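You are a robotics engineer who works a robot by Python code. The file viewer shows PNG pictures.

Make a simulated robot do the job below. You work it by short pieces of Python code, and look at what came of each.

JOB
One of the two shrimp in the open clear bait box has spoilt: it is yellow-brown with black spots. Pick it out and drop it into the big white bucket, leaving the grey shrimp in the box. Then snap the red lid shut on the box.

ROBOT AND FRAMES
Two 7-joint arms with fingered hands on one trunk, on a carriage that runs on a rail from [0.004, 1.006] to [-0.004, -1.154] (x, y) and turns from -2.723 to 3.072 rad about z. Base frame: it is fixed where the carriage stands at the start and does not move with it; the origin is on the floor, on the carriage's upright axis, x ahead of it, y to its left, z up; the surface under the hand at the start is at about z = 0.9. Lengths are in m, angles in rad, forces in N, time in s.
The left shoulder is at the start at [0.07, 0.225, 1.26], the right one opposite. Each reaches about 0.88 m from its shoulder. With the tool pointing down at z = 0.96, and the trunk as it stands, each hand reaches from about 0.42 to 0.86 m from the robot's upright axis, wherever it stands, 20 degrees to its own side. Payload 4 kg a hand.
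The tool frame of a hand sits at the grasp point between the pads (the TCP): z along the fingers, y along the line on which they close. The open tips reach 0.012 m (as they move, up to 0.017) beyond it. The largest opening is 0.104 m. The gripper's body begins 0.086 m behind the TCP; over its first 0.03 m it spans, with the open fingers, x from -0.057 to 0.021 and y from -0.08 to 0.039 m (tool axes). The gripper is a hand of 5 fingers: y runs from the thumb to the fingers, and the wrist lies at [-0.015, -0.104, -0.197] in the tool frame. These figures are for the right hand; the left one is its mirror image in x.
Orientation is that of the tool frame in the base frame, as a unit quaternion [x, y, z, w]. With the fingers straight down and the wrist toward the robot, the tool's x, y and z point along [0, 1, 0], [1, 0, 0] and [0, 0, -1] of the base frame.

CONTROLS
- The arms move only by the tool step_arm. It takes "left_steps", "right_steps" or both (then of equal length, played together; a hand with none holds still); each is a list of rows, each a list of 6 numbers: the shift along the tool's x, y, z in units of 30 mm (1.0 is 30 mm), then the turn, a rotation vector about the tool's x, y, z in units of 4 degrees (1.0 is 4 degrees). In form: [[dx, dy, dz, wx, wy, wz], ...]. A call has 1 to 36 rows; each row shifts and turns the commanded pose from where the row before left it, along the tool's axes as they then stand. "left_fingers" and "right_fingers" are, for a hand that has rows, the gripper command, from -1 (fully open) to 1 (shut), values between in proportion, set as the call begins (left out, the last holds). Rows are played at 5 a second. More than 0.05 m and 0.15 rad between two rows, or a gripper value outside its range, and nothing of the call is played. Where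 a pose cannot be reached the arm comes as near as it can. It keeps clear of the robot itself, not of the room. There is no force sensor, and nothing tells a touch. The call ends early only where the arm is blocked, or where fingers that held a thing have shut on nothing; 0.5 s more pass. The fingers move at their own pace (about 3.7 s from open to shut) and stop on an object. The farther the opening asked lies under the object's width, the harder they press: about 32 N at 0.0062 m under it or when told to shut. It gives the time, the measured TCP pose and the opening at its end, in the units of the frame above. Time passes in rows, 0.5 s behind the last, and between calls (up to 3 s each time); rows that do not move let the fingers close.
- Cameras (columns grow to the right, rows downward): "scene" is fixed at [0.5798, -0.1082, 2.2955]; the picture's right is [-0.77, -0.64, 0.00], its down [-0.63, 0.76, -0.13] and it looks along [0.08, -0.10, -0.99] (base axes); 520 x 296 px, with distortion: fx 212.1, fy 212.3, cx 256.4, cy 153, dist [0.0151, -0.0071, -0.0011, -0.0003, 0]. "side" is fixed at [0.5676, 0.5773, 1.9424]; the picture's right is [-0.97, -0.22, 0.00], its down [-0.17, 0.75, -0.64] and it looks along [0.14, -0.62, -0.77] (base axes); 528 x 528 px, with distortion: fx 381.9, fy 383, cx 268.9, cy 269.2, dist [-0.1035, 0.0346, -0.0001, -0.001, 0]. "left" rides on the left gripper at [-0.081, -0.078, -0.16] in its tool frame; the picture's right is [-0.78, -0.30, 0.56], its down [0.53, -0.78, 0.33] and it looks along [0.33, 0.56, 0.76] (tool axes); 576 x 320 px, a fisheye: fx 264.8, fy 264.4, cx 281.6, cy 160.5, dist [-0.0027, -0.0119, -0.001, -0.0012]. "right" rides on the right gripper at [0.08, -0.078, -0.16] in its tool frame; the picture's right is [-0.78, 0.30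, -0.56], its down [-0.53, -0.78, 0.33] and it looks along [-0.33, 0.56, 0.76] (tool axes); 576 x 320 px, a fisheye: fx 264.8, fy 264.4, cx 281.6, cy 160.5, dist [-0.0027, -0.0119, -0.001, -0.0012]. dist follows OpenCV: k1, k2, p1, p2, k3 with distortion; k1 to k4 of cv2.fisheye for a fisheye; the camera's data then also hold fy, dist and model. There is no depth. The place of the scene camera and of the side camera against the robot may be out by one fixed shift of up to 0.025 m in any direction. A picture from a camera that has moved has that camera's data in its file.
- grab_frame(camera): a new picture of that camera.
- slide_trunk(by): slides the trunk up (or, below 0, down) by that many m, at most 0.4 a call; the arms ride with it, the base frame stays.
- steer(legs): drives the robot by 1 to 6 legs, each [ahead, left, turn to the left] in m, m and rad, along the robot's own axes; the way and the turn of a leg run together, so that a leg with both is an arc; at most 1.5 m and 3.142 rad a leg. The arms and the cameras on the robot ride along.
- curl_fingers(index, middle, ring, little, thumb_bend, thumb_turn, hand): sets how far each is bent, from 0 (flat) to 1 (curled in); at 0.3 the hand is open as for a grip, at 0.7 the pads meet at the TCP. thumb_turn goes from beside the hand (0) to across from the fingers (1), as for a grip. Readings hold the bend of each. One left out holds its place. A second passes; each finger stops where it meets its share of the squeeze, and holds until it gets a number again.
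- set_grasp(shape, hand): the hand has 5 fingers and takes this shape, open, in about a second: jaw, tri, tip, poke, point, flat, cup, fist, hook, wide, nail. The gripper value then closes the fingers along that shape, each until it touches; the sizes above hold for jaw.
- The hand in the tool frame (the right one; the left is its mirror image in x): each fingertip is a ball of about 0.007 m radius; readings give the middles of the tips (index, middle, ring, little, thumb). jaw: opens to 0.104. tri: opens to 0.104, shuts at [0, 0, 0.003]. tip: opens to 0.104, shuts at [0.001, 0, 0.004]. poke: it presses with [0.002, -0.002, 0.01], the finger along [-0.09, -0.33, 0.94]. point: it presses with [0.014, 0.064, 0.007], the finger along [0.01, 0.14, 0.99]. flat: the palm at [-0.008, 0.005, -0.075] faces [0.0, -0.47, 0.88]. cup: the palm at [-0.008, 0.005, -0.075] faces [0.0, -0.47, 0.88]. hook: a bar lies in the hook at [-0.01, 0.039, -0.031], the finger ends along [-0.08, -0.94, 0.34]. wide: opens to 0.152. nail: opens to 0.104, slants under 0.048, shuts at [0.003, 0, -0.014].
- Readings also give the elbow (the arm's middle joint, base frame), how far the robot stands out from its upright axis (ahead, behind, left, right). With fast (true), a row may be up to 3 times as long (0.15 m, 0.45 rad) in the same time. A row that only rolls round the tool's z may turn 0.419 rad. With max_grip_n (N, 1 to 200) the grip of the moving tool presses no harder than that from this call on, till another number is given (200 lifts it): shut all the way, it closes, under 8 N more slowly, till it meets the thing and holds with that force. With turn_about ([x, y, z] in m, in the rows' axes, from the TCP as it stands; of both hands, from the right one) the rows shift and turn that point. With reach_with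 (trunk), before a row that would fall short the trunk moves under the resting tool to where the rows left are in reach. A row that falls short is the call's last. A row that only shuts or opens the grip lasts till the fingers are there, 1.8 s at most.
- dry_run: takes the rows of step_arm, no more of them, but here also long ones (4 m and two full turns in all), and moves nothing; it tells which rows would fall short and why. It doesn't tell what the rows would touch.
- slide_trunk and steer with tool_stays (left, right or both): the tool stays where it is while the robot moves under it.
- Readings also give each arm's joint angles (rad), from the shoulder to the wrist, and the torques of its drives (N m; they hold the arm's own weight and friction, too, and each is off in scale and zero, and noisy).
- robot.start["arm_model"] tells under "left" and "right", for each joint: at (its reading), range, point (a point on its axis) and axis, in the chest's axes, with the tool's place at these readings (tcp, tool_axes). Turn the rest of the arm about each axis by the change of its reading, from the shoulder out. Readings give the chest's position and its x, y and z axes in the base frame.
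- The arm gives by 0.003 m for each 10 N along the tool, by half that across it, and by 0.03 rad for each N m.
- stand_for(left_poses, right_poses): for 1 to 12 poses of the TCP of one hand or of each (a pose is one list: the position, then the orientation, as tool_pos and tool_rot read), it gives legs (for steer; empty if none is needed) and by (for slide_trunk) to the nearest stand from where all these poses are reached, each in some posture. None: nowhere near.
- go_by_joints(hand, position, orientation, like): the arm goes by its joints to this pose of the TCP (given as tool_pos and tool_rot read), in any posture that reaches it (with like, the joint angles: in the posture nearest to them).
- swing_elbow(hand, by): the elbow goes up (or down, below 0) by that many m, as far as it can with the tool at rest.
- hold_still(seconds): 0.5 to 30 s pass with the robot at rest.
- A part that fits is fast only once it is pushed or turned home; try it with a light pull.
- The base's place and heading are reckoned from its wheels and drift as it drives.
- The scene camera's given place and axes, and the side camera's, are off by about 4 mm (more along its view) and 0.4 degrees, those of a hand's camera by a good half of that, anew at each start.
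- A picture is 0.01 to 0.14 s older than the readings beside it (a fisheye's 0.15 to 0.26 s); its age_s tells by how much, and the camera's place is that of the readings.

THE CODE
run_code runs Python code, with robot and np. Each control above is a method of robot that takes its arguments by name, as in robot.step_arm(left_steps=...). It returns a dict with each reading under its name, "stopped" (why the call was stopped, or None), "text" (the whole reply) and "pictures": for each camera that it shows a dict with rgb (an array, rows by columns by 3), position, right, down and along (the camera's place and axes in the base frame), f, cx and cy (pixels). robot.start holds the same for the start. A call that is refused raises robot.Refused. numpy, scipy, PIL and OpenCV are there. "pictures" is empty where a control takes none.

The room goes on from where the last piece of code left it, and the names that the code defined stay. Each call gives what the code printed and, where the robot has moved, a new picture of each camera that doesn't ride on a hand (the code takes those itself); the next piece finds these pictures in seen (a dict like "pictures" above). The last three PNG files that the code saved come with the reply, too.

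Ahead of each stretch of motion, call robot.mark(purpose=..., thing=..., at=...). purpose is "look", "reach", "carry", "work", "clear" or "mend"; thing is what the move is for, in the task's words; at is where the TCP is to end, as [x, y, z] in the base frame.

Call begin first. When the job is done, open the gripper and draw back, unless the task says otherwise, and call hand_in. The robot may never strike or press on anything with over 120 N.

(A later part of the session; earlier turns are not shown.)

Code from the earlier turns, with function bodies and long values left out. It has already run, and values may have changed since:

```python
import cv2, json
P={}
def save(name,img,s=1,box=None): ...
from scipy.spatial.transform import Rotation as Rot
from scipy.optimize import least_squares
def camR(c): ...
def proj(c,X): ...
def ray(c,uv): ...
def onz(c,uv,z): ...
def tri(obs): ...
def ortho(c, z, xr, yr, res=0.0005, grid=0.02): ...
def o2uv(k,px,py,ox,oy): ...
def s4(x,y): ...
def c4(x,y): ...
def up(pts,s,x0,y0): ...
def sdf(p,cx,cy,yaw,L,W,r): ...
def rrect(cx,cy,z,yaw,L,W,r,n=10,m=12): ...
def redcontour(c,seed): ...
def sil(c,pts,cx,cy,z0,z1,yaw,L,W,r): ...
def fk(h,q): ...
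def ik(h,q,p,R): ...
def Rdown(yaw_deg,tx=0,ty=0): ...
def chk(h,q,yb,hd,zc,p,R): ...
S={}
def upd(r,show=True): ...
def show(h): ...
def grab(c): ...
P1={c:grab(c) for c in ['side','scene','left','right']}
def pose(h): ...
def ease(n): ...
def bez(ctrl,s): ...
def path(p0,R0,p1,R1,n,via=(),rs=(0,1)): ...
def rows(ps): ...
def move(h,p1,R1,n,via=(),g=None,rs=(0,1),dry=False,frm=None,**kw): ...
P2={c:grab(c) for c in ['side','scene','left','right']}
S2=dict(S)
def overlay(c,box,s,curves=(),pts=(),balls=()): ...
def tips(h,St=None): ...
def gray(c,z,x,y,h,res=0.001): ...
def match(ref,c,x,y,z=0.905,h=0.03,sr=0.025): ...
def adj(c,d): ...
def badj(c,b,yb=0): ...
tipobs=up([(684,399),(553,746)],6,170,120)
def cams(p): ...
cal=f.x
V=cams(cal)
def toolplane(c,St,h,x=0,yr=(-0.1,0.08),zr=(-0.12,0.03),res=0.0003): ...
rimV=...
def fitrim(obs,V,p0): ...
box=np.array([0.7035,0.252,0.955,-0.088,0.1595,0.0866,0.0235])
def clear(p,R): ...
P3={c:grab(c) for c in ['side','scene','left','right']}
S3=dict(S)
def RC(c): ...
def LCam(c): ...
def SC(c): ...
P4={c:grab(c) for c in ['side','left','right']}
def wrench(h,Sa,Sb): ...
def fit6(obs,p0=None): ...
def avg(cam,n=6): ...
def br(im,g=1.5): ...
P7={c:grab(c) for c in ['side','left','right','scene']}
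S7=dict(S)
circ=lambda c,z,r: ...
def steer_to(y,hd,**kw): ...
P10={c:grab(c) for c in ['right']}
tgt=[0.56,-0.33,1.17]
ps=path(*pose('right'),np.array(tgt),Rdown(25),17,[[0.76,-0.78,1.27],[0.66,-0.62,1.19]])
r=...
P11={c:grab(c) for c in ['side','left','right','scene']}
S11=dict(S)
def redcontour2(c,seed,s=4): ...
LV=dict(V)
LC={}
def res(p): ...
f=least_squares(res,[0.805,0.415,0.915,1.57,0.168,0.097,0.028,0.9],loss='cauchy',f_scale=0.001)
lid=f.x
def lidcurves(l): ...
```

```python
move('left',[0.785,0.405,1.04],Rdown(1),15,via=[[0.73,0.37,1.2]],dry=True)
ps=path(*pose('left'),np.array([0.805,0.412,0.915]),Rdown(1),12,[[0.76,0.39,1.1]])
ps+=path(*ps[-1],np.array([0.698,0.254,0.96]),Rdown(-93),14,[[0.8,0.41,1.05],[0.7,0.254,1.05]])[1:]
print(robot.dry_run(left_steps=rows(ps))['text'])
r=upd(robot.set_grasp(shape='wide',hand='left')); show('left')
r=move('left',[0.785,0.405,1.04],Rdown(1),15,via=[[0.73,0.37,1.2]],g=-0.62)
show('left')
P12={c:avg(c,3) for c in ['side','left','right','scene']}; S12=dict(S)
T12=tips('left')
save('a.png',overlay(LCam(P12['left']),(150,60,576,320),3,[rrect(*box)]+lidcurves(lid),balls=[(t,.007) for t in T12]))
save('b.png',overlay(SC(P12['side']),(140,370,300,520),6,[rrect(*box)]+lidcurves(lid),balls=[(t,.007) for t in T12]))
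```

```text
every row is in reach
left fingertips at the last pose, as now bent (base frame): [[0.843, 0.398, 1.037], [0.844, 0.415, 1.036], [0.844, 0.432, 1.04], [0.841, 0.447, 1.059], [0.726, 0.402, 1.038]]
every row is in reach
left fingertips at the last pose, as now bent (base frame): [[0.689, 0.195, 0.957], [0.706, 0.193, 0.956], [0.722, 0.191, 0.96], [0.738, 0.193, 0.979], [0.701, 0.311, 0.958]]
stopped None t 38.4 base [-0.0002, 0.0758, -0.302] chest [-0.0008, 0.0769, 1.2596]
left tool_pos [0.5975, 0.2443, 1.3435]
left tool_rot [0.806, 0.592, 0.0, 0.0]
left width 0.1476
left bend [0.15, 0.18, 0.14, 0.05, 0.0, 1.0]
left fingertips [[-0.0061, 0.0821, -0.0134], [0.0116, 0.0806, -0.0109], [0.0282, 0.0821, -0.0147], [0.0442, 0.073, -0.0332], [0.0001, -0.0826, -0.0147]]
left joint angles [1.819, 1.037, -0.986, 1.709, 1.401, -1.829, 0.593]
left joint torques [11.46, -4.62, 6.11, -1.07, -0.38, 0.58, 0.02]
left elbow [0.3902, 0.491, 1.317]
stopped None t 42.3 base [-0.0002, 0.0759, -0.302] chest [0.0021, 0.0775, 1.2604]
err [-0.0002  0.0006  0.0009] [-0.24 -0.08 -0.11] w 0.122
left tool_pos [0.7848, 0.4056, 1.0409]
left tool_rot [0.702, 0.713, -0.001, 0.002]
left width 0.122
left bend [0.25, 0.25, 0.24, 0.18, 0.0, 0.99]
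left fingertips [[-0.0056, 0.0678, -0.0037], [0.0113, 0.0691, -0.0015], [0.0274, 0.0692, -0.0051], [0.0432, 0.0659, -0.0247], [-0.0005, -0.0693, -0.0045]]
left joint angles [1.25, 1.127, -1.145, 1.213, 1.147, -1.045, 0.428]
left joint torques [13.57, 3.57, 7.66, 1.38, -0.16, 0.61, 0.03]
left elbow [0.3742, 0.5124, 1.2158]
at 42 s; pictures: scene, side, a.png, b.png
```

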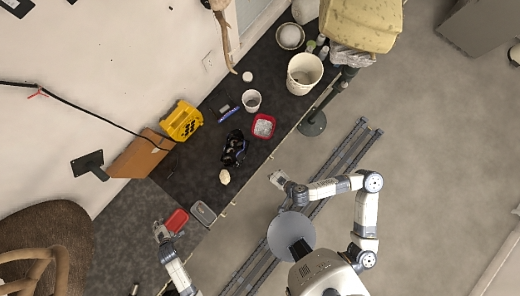

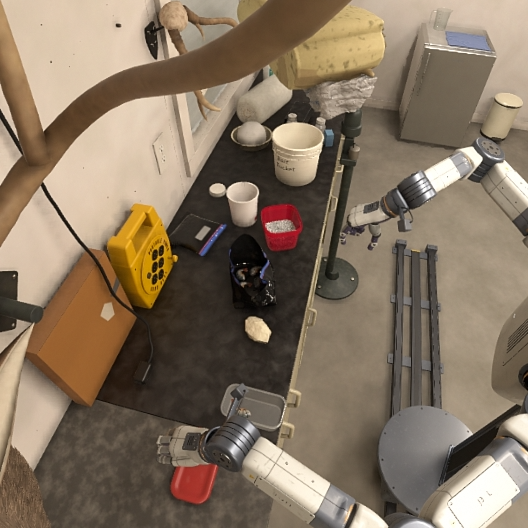

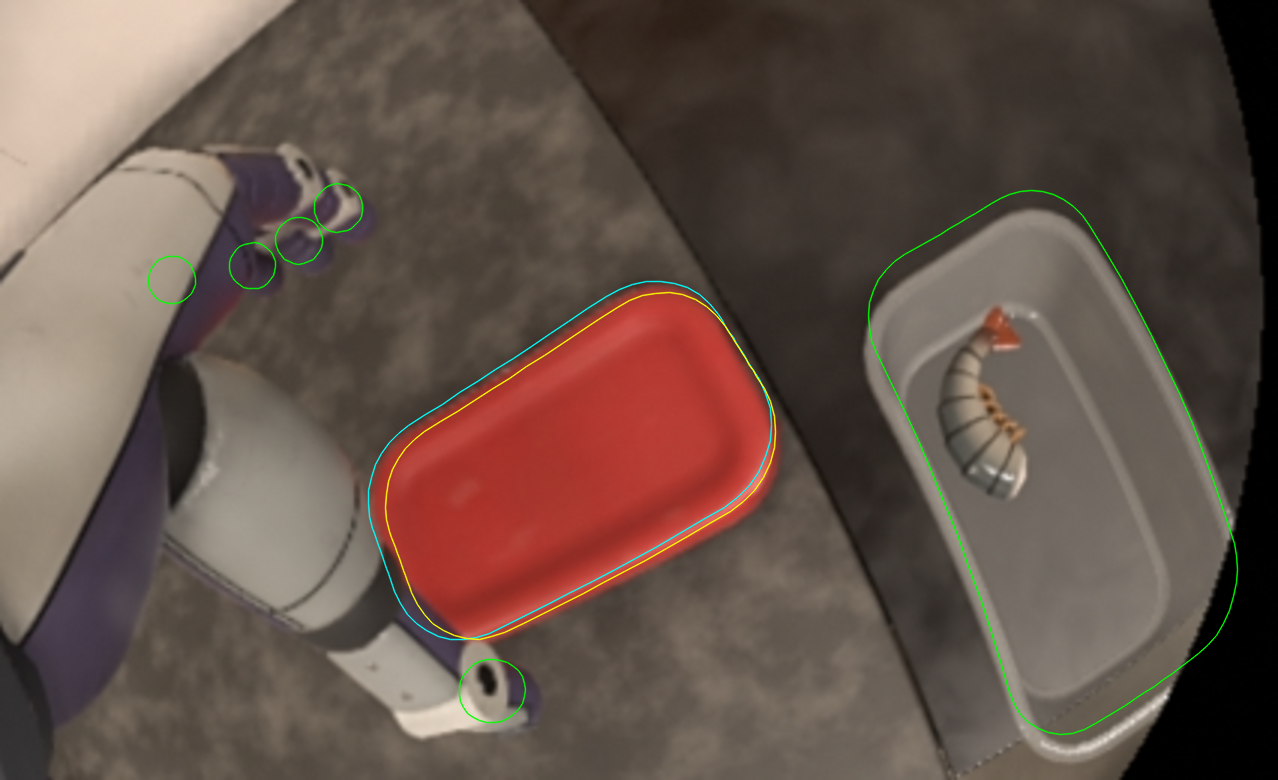

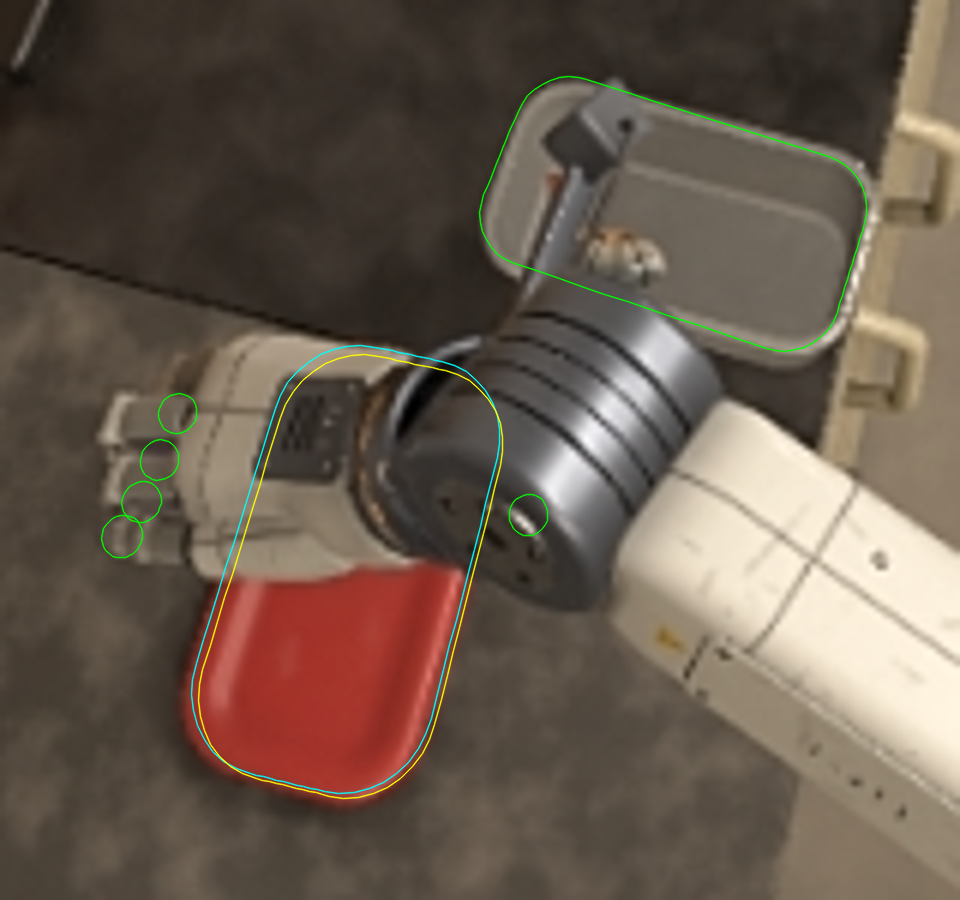

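```python
c=P12['left']
save('a.png',br(np.hstack([overlay(c,(220,100,290,170),9,balls=[(t,.007) for t in T12]),overlay(c,(270,250,340,320),9,balls=[(t,.007) for t in T12])]),1.5))
T11=tips('left',S11); c=P11['left']
save('b.png',br(np.hstack([overlay(c,(220,110,290,180),9,balls=[(t,.007) for t in T11]),overlay(c,(270,240,340,310),9,balls=[(t,.007) for t in T11])]),1.5))
save('c.png',br(overlay(P12['left'],(425,120,575,320),6),1.4))
for nm,Pk,Sk in [('0',P,robot.start),('2',P2,S2),('11',P11,S11),('12',P12,S12)]:
    for h in('left','right'):
        R=Rot.from_quat(Sk[h+'_tool_rot']).as_matrix(); print(nm,h,(R.T@(Pk[h]['position']-Sk[h+'_tool_pos'])).round(4),(R.T@Pk[h]['along']).round(4),(R.T@Pk[h]['right']).round(4))
```

```text
0 left [-0.0818 -0.0777 -0.1599] [0.337  0.5552 0.7604] [-0.7745 -0.2958  0.5591]
0 right [ 0.0808 -0.0785 -0.1588] [-0.3344  0.5559  0.761 ] [-0.7758  0.2959 -0.5572]
2 left [-0.0796 -0.0783 -0.1597] [0.3337 0.5562 0.761 ] [-0.7748 -0.2982  0.5576]
2 right [ 0.0805 -0.0771 -0.1593] [-0.3349  0.5549  0.7615] [-0.7765  0.2951 -0.5566]
11 left [-0.0805 -0.0797 -0.1605] [0.3338 0.5553 0.7617] [-0.776  -0.2967  0.5564]
11 right [ 0.0822 -0.0794 -0.1594] [-0.3356  0.5575  0.7594] [-0.7752  0.2945 -0.5588]
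12 left [-0.0821 -0.0802 -0.1593] [0.3326 0.5563 0.7616] [-0.776  -0.2974  0.5563]
12 right [ 0.0809 -0.0788 -0.1612] [-0.3356  0.5564  0.7601] [-0.7751  0.2955 -0.5585]
at 42 s; pictures: a.png, b.png, c.png
```

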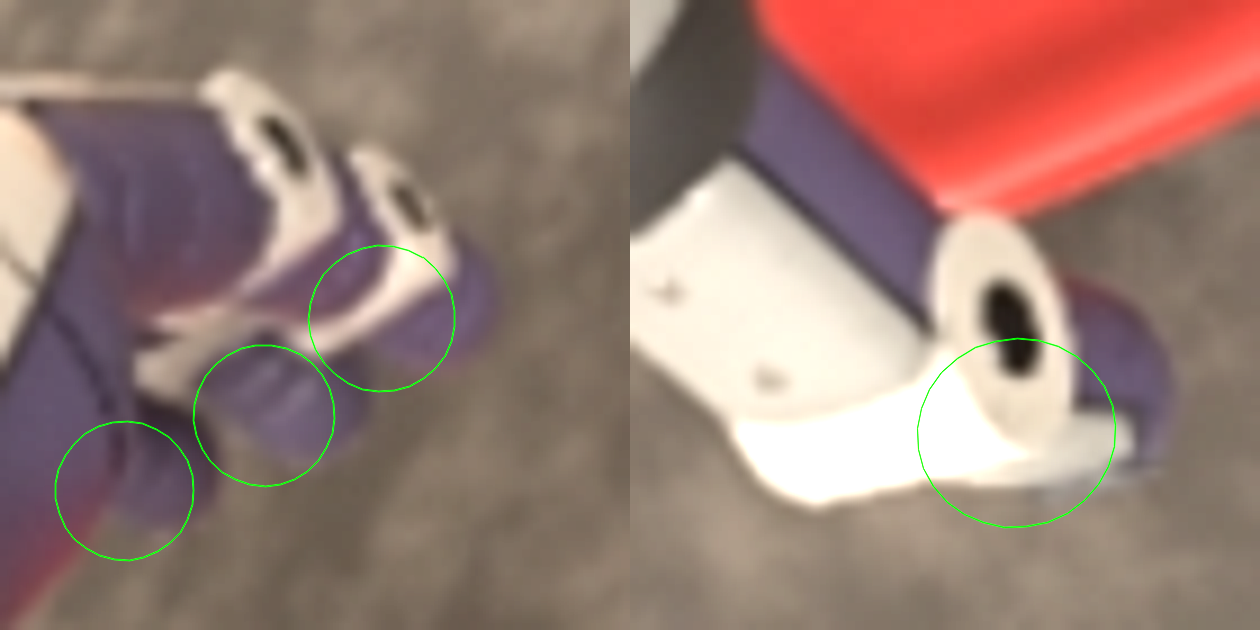

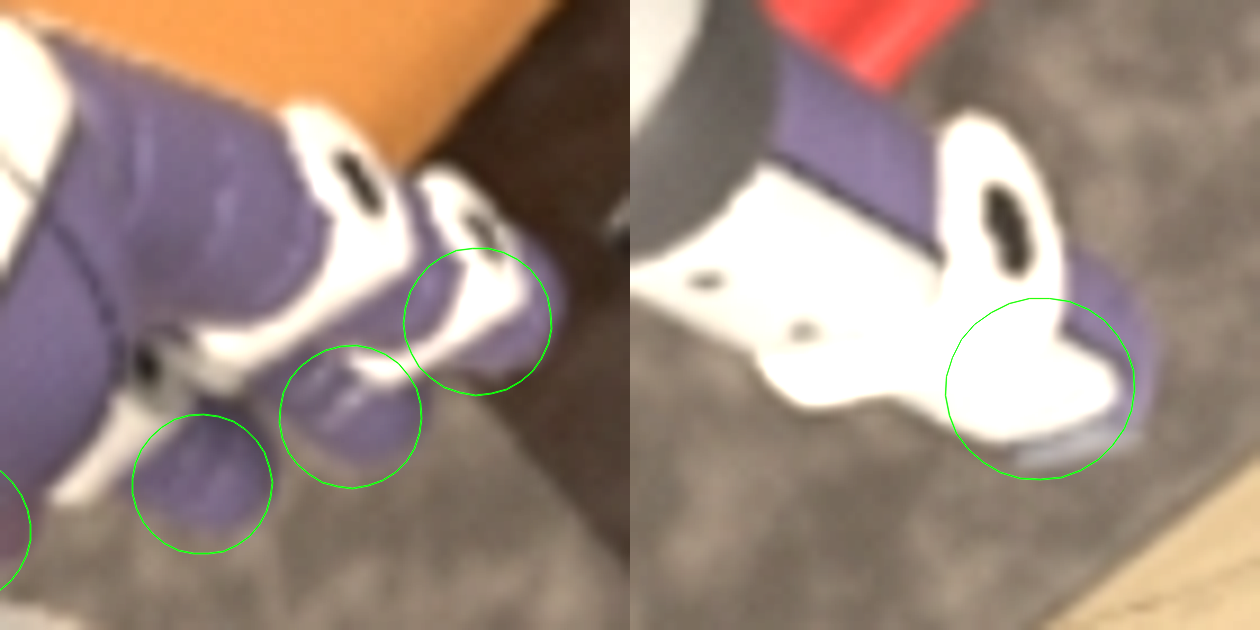

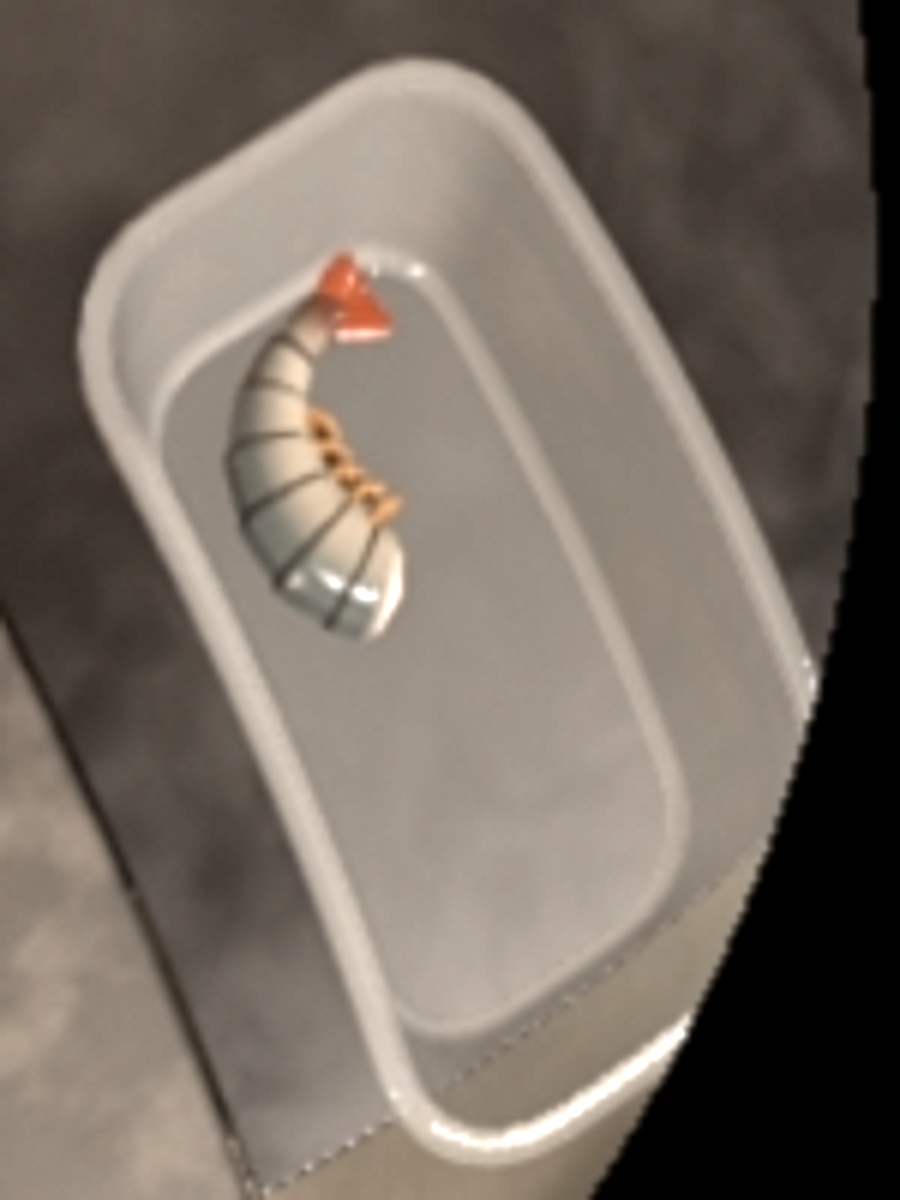

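```python
NOM={'left':dict(position=np.array([-0.0808,-0.0783,-0.1597]),right=np.array([-0.7756,-0.2962,0.5573]),along=np.array([0.3346,0.5560,0.7609])),
     'right':dict(position=np.array([0.0808,-0.0783,-0.1597]),right=np.array([-0.7756,0.2962,-0.5573]),along=np.array([-0.3346,0.5560,0.7609]))}
for h in NOM:
    NOM[h]['down']=np.cross(NOM[h]['along'],NOM[h]['right']); NOM[h]={**P[h],**NOM[h]}
def fuse(c,St,h):
    R=Rot.from_quat(St[h+'_tool_rot']).as_matrix(); c=dict(c)
    c['position']=(c['position']+St[h+'_tool_pos']+R@NOM[h]['position'])/2
    for k in('right','down','along'): c[k]=(c[k]+R@NOM[h][k])/2
    return c
# name: (camera, kind, stand)
VW={'side':(P11['side'],'s',None),'r0':(fuse(P['right'],robot.start,'right'),'r',0),'l0':(fuse(P['left'],robot.start,'left'),'l',0),
'r1':(P1['right'],'r',1),'r2':(fuse(P2['right'],S2,'right'),'r',1),'r3':(fuse(P3['right'],S3,'right'),'r',1),'r7':(fuse(P7['right'],S7,'right'),'r',1),'l1':(fuse(P2['left'],S2,'left'),'l',1),
'l11':(fuse(P11['left'],S11,'left'),'l',None),'l12':(fuse(P12['left'],S12,'left'),'l',None),'r12':(fuse(P12['right'],S12,'right'),'r',None)}
def mktracks(VW):
    tr=[]
    for x in np.arange(0.635,1.2,0.03):
        for y in np.arange(0.355,0.95,0.03):
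            if 0.722<x<0.89 and y<0.535: continue
            o={'r1':proj(VW['r1'][0],[x,y,0.902])[0]}
            if not(10<o['r1'][1]): continue
            for k,(c,_,_) in VW.items():
                if k not in('r1','r12'):
                    u=match(VW['r1'][0],c,x,y,z=0.902,h=0.025,sr=0.025 if k=='side' else 0.016)
                    if u is not None:o[k]=u
            if len(o)>1: tr.append(((x,y),o))
    return tr
tracks=mktracks(VW); print(len(tracks),{k:sum(k in o for _,o in tracks) for k in VW})
save('a.png',br(np.hstack([overlay(P12['right'],(15,0,115,75),7),overlay(P11['left'],(315,172,400,247),7)]),1.4))
save('b.png',br(overlay(P11['side'],(210,370,300,440),10),1.3))
```

```text
328 {'side': 88, 'r0': 75, 'l0': 130, 'r1': 328, 'r2': 186, 'r3': 113, 'r7': 149, 'l1': 215, 'l11': 81, 'l12': 60, 'r12': 0}
at 42 s; pictures: a.png, b.png
```

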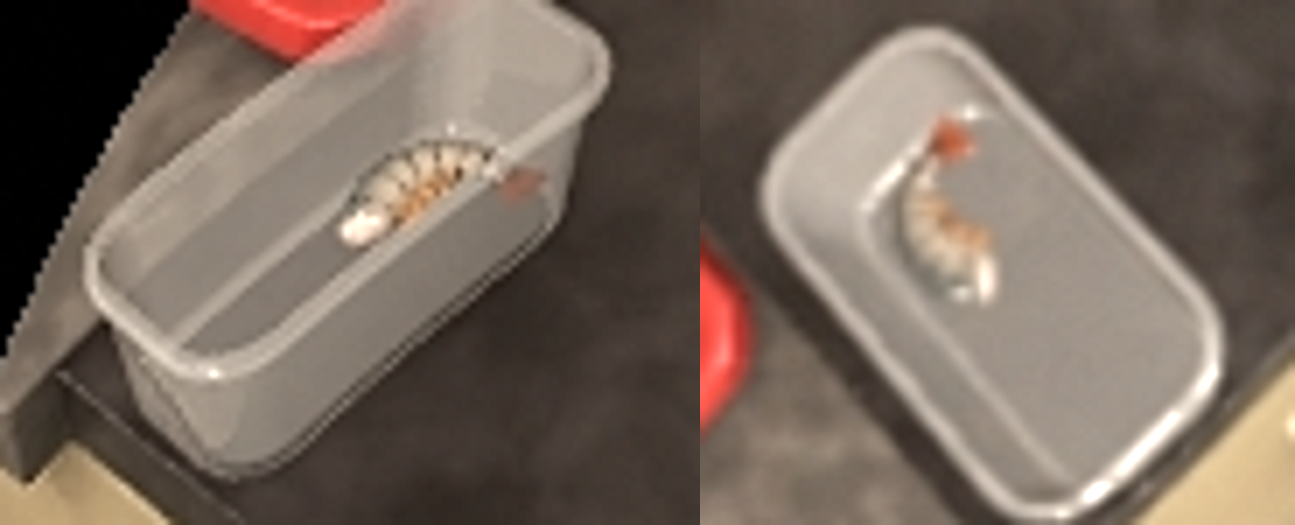

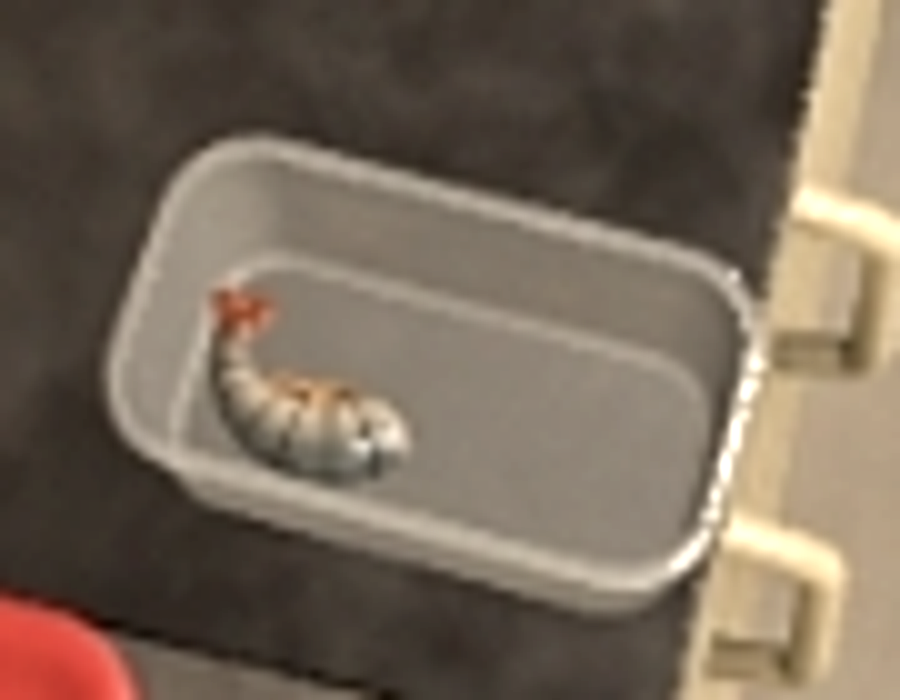

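```python
rimOld={k:rimV[k] for k in rimV}
rimOld['r3']=up([(297,520),(315,450),(360,405),(420,385),(600,345),(740,318),(312,600),(360,730),(420,880),(470,950),(570,995),(650,972),(720,928)],5,150,90)
rimNew={'l12':up([(94,345),(108,280),(150,228),(250,163),(350,92),(420,71),(480,88),(530,135),(600,255),(700,450),(780,620),(108,415),(170,540),(250,710),(330,900),(390,1070),(425,1125),(485,1150),(550,1126),(660,1055)],6,425,120),
'r12':up([(92,275),(110,243),(200,165),(300,90),(400,20),(110,310),(165,355),(215,373),(262,355),(350,280),(450,200),(560,113),(598,78),(595,42),(550,10)],7,15,0),
'l11':up([(x-700,y) for x,y in [(768,195),(785,158),(840,98),(890,48),(930,34),(970,58),(1050,145),(1130,235),(1200,315),(1213,360),(1185,405),(1125,460),(1075,503),(1040,516),(1000,495),(930,415),(850,315),(790,240)]],7,315,172),
'side':up([(116,370),(140,290),(180,195),(215,158),(260,148),(350,170),(500,213),(680,262),(730,290),(750,350),(735,440),(708,535),(660,578),(610,585),(500,555),(350,510),(200,468),(140,435)],10,210,370),
'r7':up([(88,500),(105,440),(160,402),(300,362),(450,322),(550,300),(100,575),(150,710),(195,790),(275,833),(350,815),(450,757),(540,705)],4,150,90)}
def crays(k,pts): return np.array([camR(VW[k][0])@ray(VW[k][0],u) for u in pts])
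TR={k:(np.array([i for i,(_,o) in enumerate(tracks) if k in o]),crays(k,[o[k] for _,o in tracks if k in o])) for k in VW if k!='r12'}
RO={k:crays(k,v) for k,v in rimOld.items()}; RN={k:crays(k,v) for k,v in rimNew.items()}
LS={}
for k in VW:
    if k=='r12': continue
    u=redcontour2(VW[k][0],np.array([0.8,0.41,0.91])); LS[k]=crays(k,u[::max(1,len(u)//50)])
tipL=[(S12['left_fingertips'][0],up([(420,295)],9,220,100)[0]),(S12['left_fingertips'][1],up([(300,393)],9,220,100)[0]),(S12['left_fingertips'][4],up([(1078-630,385)],9,270,250)[0]),
(S11['left_fingertips'][0],up([(492,298)],9,220,110)[0]),(S11['left_fingertips'][1],up([(364,396)],9,220,110)[0]),(S11['left_fingertips'][2],up([(212,466)],9,220,110)[0]),(S11['left_fingertips'][4],up([(1066-630,347)],9,270,240)[0])]
tipR=[(S2['right_fingertips'][0],tipobs[0]),(S2['right_fingertips'][4],tipobs[1]),(S3['right_fingertips'][0],up([(668,494)],5,150,90)[0]),(S3['right_fingertips'][4],up([(575,757)],5,150,90)[0])]
print([(proj(NOM['left'],X)[0]-u).round(1) for X,u in tipL],[(proj(NOM['right'],X)[0]-u).round(1) for X,u in tipR])
spec={'r':(np.zeros(6),[.0025]*3+[.004]*3),'l':(np.zeros(6),[.0025]*3+[.004]*3),'s':(cal[12:18],[.015]*3+[.007]*3),'f':(np.zeros(3),[.004]*3),
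'b0':(np.zeros(3),[.002,.006,.006]),'b1':(np.zeros(3),[.002,.006,.006]),'zc':([0.9],None),
'lid':([0.805,0.415,0.918,1.59,0.168,0.097,0.028,0.902],None),'bo':([0.7035,0.252,-0.088],None),'bn':([0.698,0.2545,0.958,-0.05,0.1595,0.0866,0.0235],None)}
for k in VW:
    if k!='side': spec['n'+k]=(np.zeros(6),[.0006]*3+[.001]*3)
def unpack(p):
    o={};i=0
    for k,(v,_) in spec.items(): o[k]=p[i:i+len(v)]; i+=len(v)
    return o
def cams(q):
    V={}
    for k,(c,kind,st) in VW.items():
        c=adj(c,q[kind]+q.get('n'+k,0)); s=1+q['f']['rls'.index(kind)]; c['f']=c['f']*s; c['fy']=c['fy']*s; c['fs']=s
        V[k]=c if st is None else badj(c,q['b%d'%st])
    return V
def wr(c,v):
    if c['model']=='fisheye':
        r=np.hypot(v[:,0],v[:,1]); th=np.arctan2(r,v[:,2])/c['fs']; v=np.c_[v[:,:2]*(np.sin(th)/r)[:,None],np.cos(th)]
    else: v=v*[1/c['fs'],1/c['fs'],1]
    return v@camR(c)
def hit(c,w,z): return c['position']+w*((z-c['position'][2])/w[:,2])[:,None]
def resall(p,parts=False):
    q=unpack(p); V=cams(q); out={}; zc=q['zc'][0]
    G={k:hit(V[k],wr(V[k],v),zc)[:,:2] for k,(ix,v) in TR.items()}
    sc=0.63/(V['r1']['position'][2]-zc)
    for k in TR:
        if k!='r1': out['t'+k]=((G[k]-G['r1'][TR[k][0]])*sc/0.001).ravel()
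    bn=q['bn']; l=q['lid']
    for k,v in RO.items(): out['o'+k]=sdf(hit(V[k],wr(V[k],v),bn[2]),*q['bo'],*bn[4:])/0.0006
    for k,v in RN.items(): out['b'+k]=sdf(hit(V[k],wr(V[k],v),bn[2]),bn[0],bn[1],*bn[3:])/0.0006
    for k,v in LS.items(): out['L'+k]=sil(V[k],wr(V[k],v),l[0],l[1],l[7],l[2],*l[3:7])/0.0015
    for h,kind,tp in(('left','l',tipL),('right','r',tipR)):
        c=adj(NOM[h],q[kind]); out['tip'+h]=np.concatenate([proj(c,X)[0]-u for X,u in tp])/1.2
    out['prior']=np.concatenate([q[k]/np.array(s) for k,(v,s) in spec.items() if s is not None])
    return out if parts else np.concatenate(list(out.values()))
f=least_squares(resall,np.concatenate([v for v,_ in spec.values()]),loss='soft_l1',x_scale=0.001,max_nfev=40)
f=least_squares(resall,f.x,loss='cauchy',f_scale=1.5,x_scale=0.001,max_nfev=30)
Q=unpack(f.x); SD=unpack(np.sqrt(np.diag(np.linalg.pinv(f.jac.T@f.jac))))
for k in Q: print(k,Q[k].round(4),SD[k].round(4) if k[0]!='n' else '')
print({k:round(float(np.median(abs(v))),2) for k,v in resall(f.x,True).items()})
VV=cams(Q)
save('a.png',overlay(VV['l12'],(150,60,576,320),3,[rrect(*Q['bn'])]+lidcurves(Q['lid']),balls=[(t,.007) for t in T12]))
save('b.png',br(np.hstack([overlay(VV['r7'],(180,40,320,170),4.5,lidcurves(Q['lid'])),overlay(VV['r3'],(200,20,340,150),4.5,lidcurves(Q['lid']))]),1.2))
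```

```text
[array([-1.8,  3.1]), array([-1.7,  3. ]), array([-3.5,  6.9]), array([-1.7,  3.7]), array([-1.7,  3.5]), array([-1.3,  3.2]), array([-2.9,  6.8])] [array([-0.4, -2.5]), array([ 1.7, -2.1]), array([-0.8, -2.1]), array([ 1.6, -2. ])]
r [ 0.0008 -0.0014  0.0003  0.0013 -0.0011  0.0005] [0.0006 0.0005 0.001  0.0012 0.001  0.0012]
l [-0.0024  0.0023 -0.0032 -0.0036  0.0045  0.0033] [0.0005 0.0004 0.001  0.0012 0.0012 0.0014]
s [-0.0264  0.0067  0.0104 -0.0062  0.0088 -0.0086] [0.0038 0.0039 0.0037 0.0041 0.0036 0.0022]
f [-0.001  -0.0016  0.0002] [0.001  0.0012 0.0034]
b0 [ 0.0005  0.0003 -0.0003] [0.0009 0.0013 0.0014]
b1 [ 0.0002  0.003  -0.0018] [0.001  0.0014 0.0015]
zc [0.8994] [0.0014]
lid [0.7996 0.4132 0.9172 1.6038 0.1688 0.099  0.0324 0.9052] [0.0011 0.0009 0.0014 0.0036 0.0006 0.0005 0.0007 0.0014]
bo [ 0.7021  0.2536 -0.0896] [0.0009 0.0008 0.0039]
bn [ 0.6975  0.2545  0.9577 -0.0451  0.1585  0.0862  0.0235] [0.0009 0.0007 0.0013 0.0039 0.0004 0.0003 0.0005]
nr0 [-0.0001 -0.      0.0003 -0.0001 -0.      0.0002] 
nl0 [ 0.0002  0.0002  0.0002  0.0002  0.     -0.0003] 
nr1 [-0.0001  0.      0.0001  0.0002 -0.     -0.0003] 
nr2 [ 0.0006 -0.0015 -0.0026 -0.0043 -0.      0.0017] 
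nr3 [ 0.0003 -0.0003 -0.0009  0.0003  0.0004  0.0001] 
nr7 [-0.0029  0.0016  0.0023  0.0013 -0.0001 -0.0004] 
nl1 [ 0.      0.     -0.0001 -0.     -0.0001  0.0008] 
nl11 [ 0.0004  0.0001 -0.0004 -0.0002  0.0003 -0.0032] 
nl12 [-0.0005 -0.0004  0.0002 -0.0001  0.0001  0.0003] 
nr12 [-0.0001  0.0002  0.     -0.0006 -0.0003 -0.0002] 
{'tside': 0.18, 'tr0': 0.15, 'tl0': 0.25, 'tr2': 0.14, 'tr3': 0.29, 'tr7': 0.18, 'tl1': 0.15, 'tl11': 0.2, 'tl12': 0.25, 'ol0': 0.84, 'or0': 0.79, 'oside': 2.02, 'or2': 0.19, 'or1': 1.35, 'ol1': 1.68, 'or3': 0.35, 'bl12': 0.64, 'br12': 1.61, 'bl11': 1.67, 'bside': 0.48, 'br7': 1.07, 'Lside': 0.66, 'Lr0': 0.53, 'Ll0': 0.34, 'Lr1': 0.31, 'Lr2': 0.41, 'Lr3': 0.76, 'Lr7': 0.51, 'Ll1': 0.51, 'Ll11': 0.36, 'Ll12': 0.41, 'tipleft': 0.19, 'tipright': 0.52, 'prior': 0.32}
at 42 s; pictures: a.png, b.png
```

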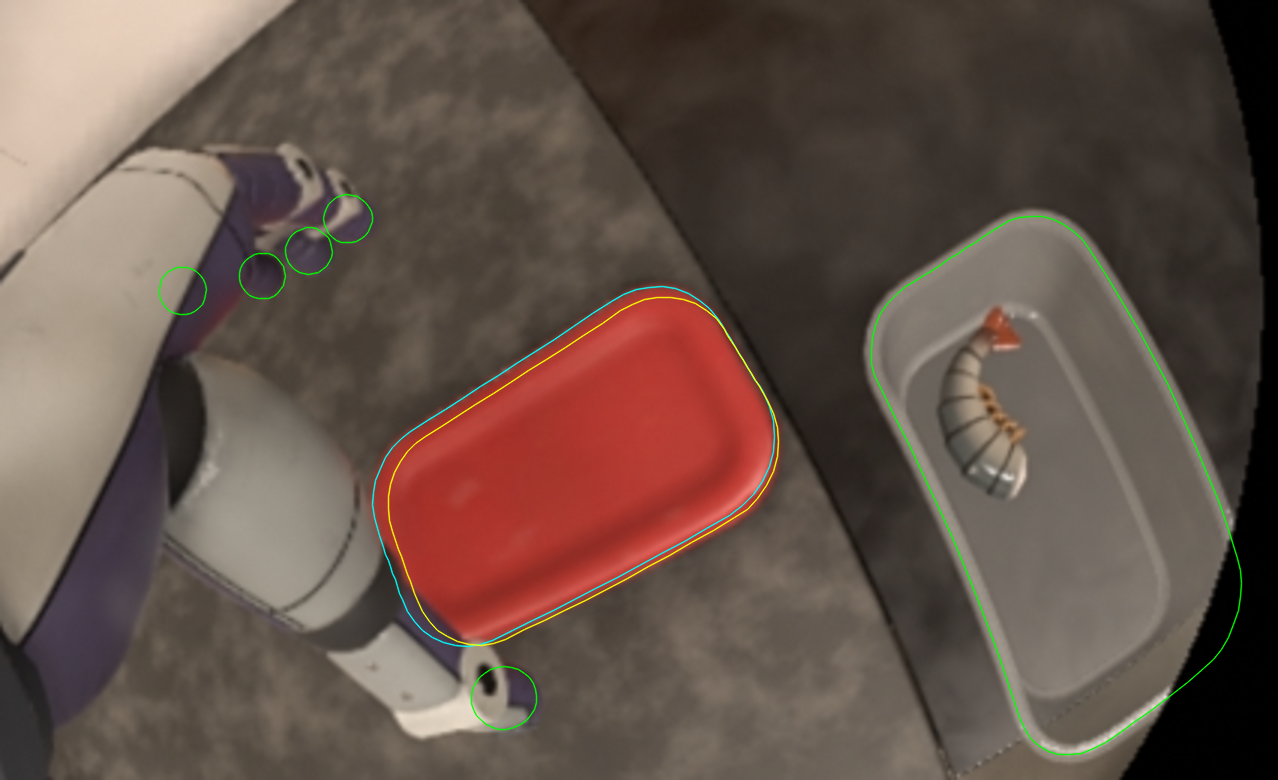

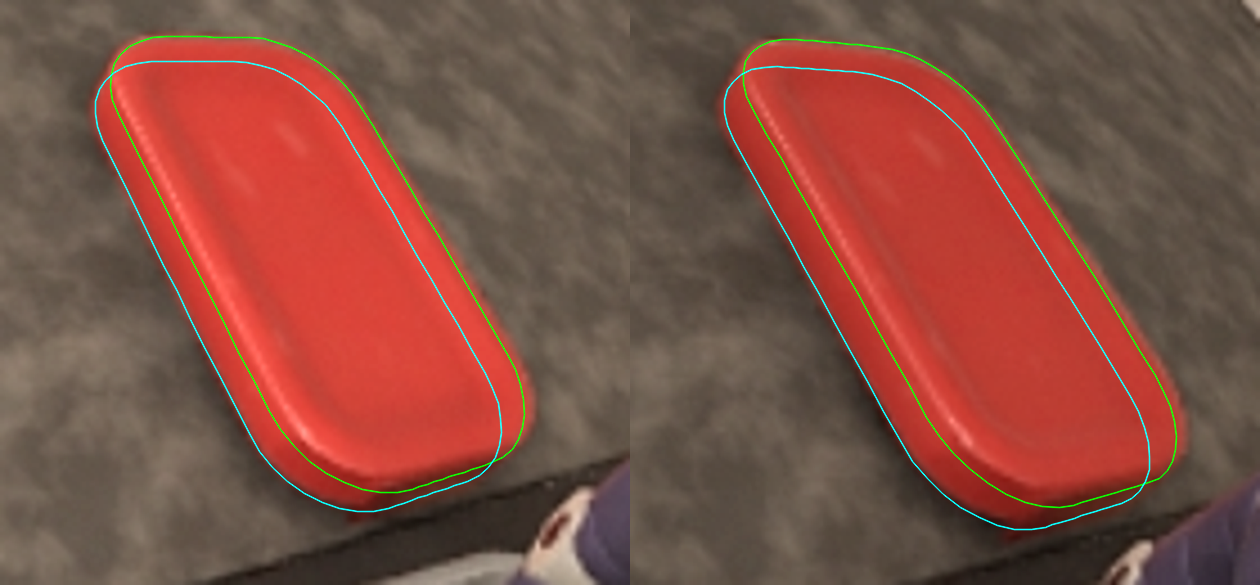

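```python
def hc(h,n=3):
    c=avg(h,n); r=robot.grab_frame(camera=h); 
    if h+'_tool_pos' in r: upd(r,False)
    return adj(fuse(c,S,h),Q[h[0]])
def sc(n=3): return adj(avg('side',n),Q['s'])
cl=hc('left'); L12=cl; S12b=dict(S); print(S['left_tool_pos'],cl['position'],VV['l12']['position'],np.abs(cl['rgb'].astype(int)-P12['left']['rgb']).mean())
lid=Q['lid'].copy(); box=Q['bn'].copy()
Rl=Rdown(1.7); pl=np.array([0.7998,0.4105,0.9155])
robot.mark(purpose='reach',thing='red lid',at=pl.tolist())
r=move('left',pl,Rl,10,via=[pl+[0,0,0.07]],g=-0.52,frm=(np.array([0.785,0.4052,1.0405]),Rdown(1)))
show('left')
```

```text
[0.7848, 0.4056, 1.0409] [0.70368926 0.32554455 1.20362504] [0.70428065 0.3258215  1.20390603] 1.551220703125
stopped None t 44.7 base [-0.0002, 0.0759, -0.302] chest [0.0022, 0.0775, 1.2605]
err [-0.0004  0.0002  0.0009] [-0.24  0.08  0.16] w 0.1152
left tool_pos [0.7994, 0.4107, 0.9164]
left tool_rot [0.696, 0.719, -0.002, 0.001]
left width 0.1152
left bend [0.28, 0.27, 0.26, 0.24, 0.17, 0.97]
left fingertips [[-0.0061, 0.0643, 0.0002], [0.0111, 0.0652, 0.0003], [0.0287, 0.0647, -0.0027], [0.0434, 0.0626, -0.0232], [0.0, -0.0642, -0.0012]]
left joint angles [1.084, 1.012, -1.206, 1.002, 1.143, -0.778, 0.417]
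left joint torques [13.55, 4.83, 7.06, 0.83, -0.05, 0.73, -0.01]
left elbow [0.3872, 0.4856, 1.1766]
at 45 s; pictures: scene, side
```

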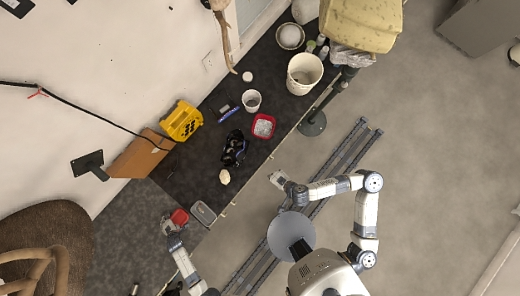

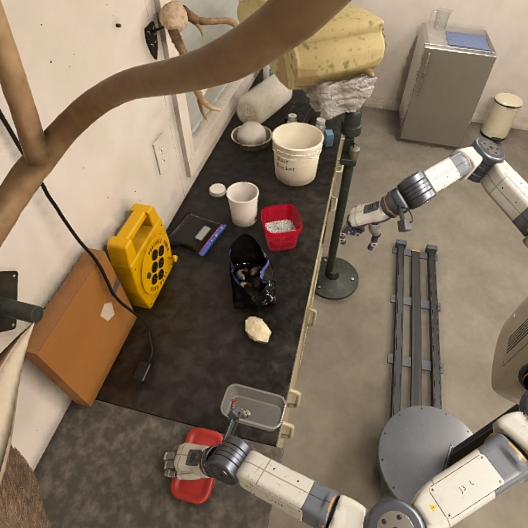

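```python
L13=hc('left'); D13=sc(); S13=dict(S); T13=tips('left'); show('left')
save('a.png',overlay(L13,(150,0,576,320),3,[rrect(*box)]+lidcurves(lid),balls=[(t,.007) for t in T13]))
save('b.png',overlay(D13,(140,370,300,520),6,[rrect(*box)]+lidcurves(lid),balls=[(t,.007) for t in T13]))
```

```text
left tool_pos [0.7994, 0.4107, 0.9164]
left tool_rot [0.696, 0.719, -0.002, 0.001]
left width 0.1152
left bend [0.28, 0.27, 0.26, 0.24, 0.17, 0.97]
left fingertips [[-0.0061, 0.0643, 0.0002], [0.0111, 0.0652, 0.0003], [0.0287, 0.0647, -0.0027], [0.0434, 0.0626, -0.0232], [0.0, -0.0642, -0.0012]]
left joint angles [1.084, 1.012, -1.206, 1.002, 1.143, -0.778, 0.417]
left joint torques [13.55, 4.83, 7.06, 0.83, -0.05, 0.73, -0.01]
left elbow [0.3872, 0.4856, 1.1766]
at 45 s; pictures: a.png, b.png
```

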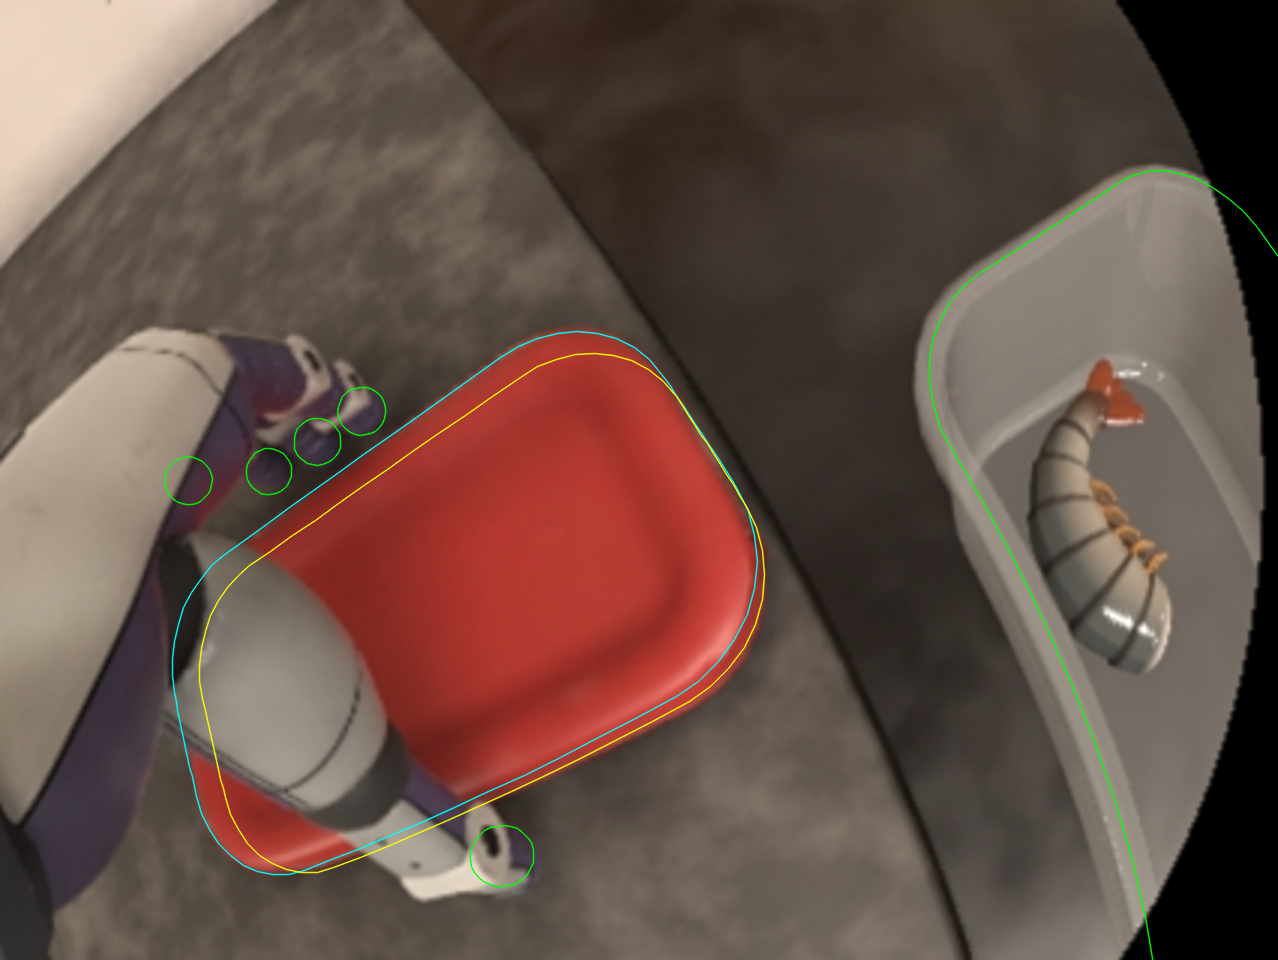

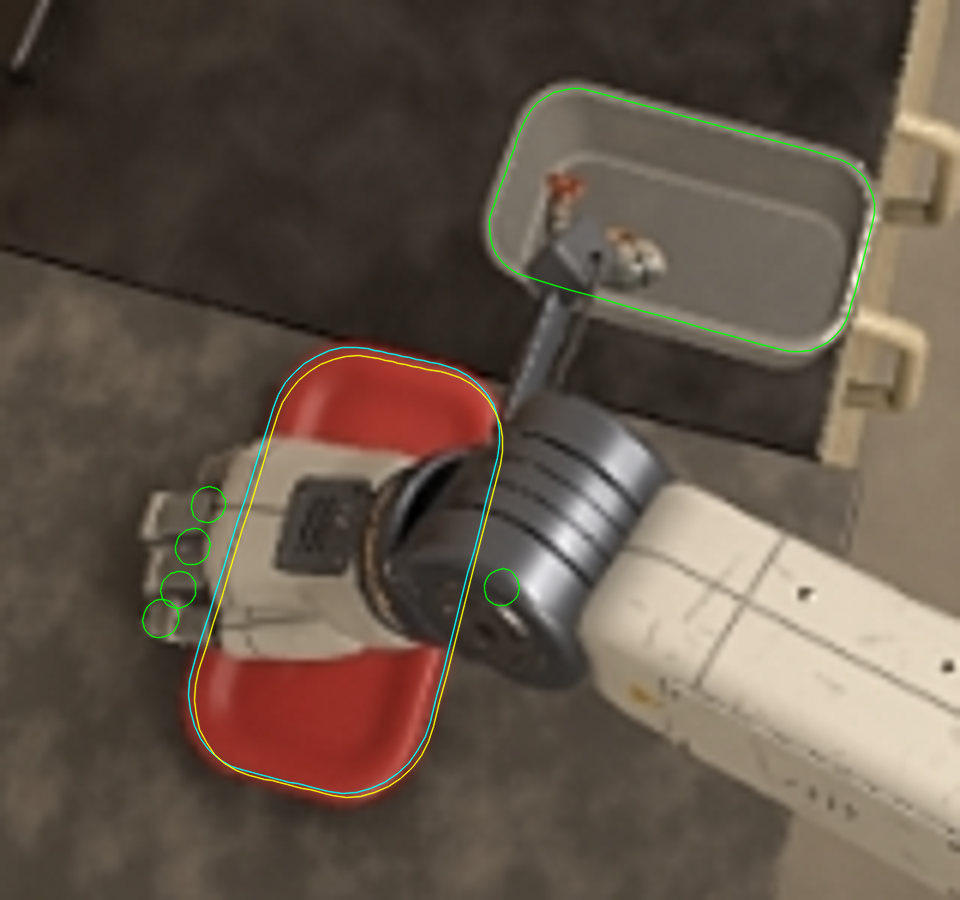

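```python
r=upd(robot.step_arm(left_steps=[[0,0,0.001/0.03,0,0,0]]+[[0]*6]*3,left_fingers=-0.12,max_grip_n=15))
show('left')
L14=hc('left'); D14=sc(); S14=dict(S); T14=tips('left'); print(T14)
save('a.png',overlay(L14,(150,60,450,320),4,lidcurves(lid),balls=[(t,.007) for t in T14]))
```

```text
stopped None t 46.4 base [-0.0002, 0.0759, -0.302] chest [-0.0003, 0.0767, 1.26]
left tool_pos [0.799, 0.4091, 0.9174]
left tool_rot [0.696, 0.718, -0.002, 0.001]
left width 0.0911
left bend [0.37, 0.36, 0.35, 0.46, 0.13, 0.98]
left fingertips [[-0.006, 0.0517, 0.0029], [0.0112, 0.0525, 0.0044], [0.0281, 0.0533, -0.0002], [0.0414, 0.0386, -0.0115], [0.0001, -0.0585, 0.0019]]
left joint angles [1.084, 1.012, -1.204, 1.0, 1.145, -0.78, 0.412]
left joint torques [11.37, 3.95, 5.15, 0.63, 0.18, 0.11, 0.0]
left elbow [0.3872, 0.4856, 1.1766]
[[0.85085769 0.40469881 0.91444883]
 [0.85112014 0.42190882 0.91287507]
 [0.85140015 0.43884499 0.91740252]
 [0.83630871 0.45172935 0.92866804]
 [0.7405227  0.40737211 0.91558618]]
at 46 s; pictures: scene, side, a.png
```

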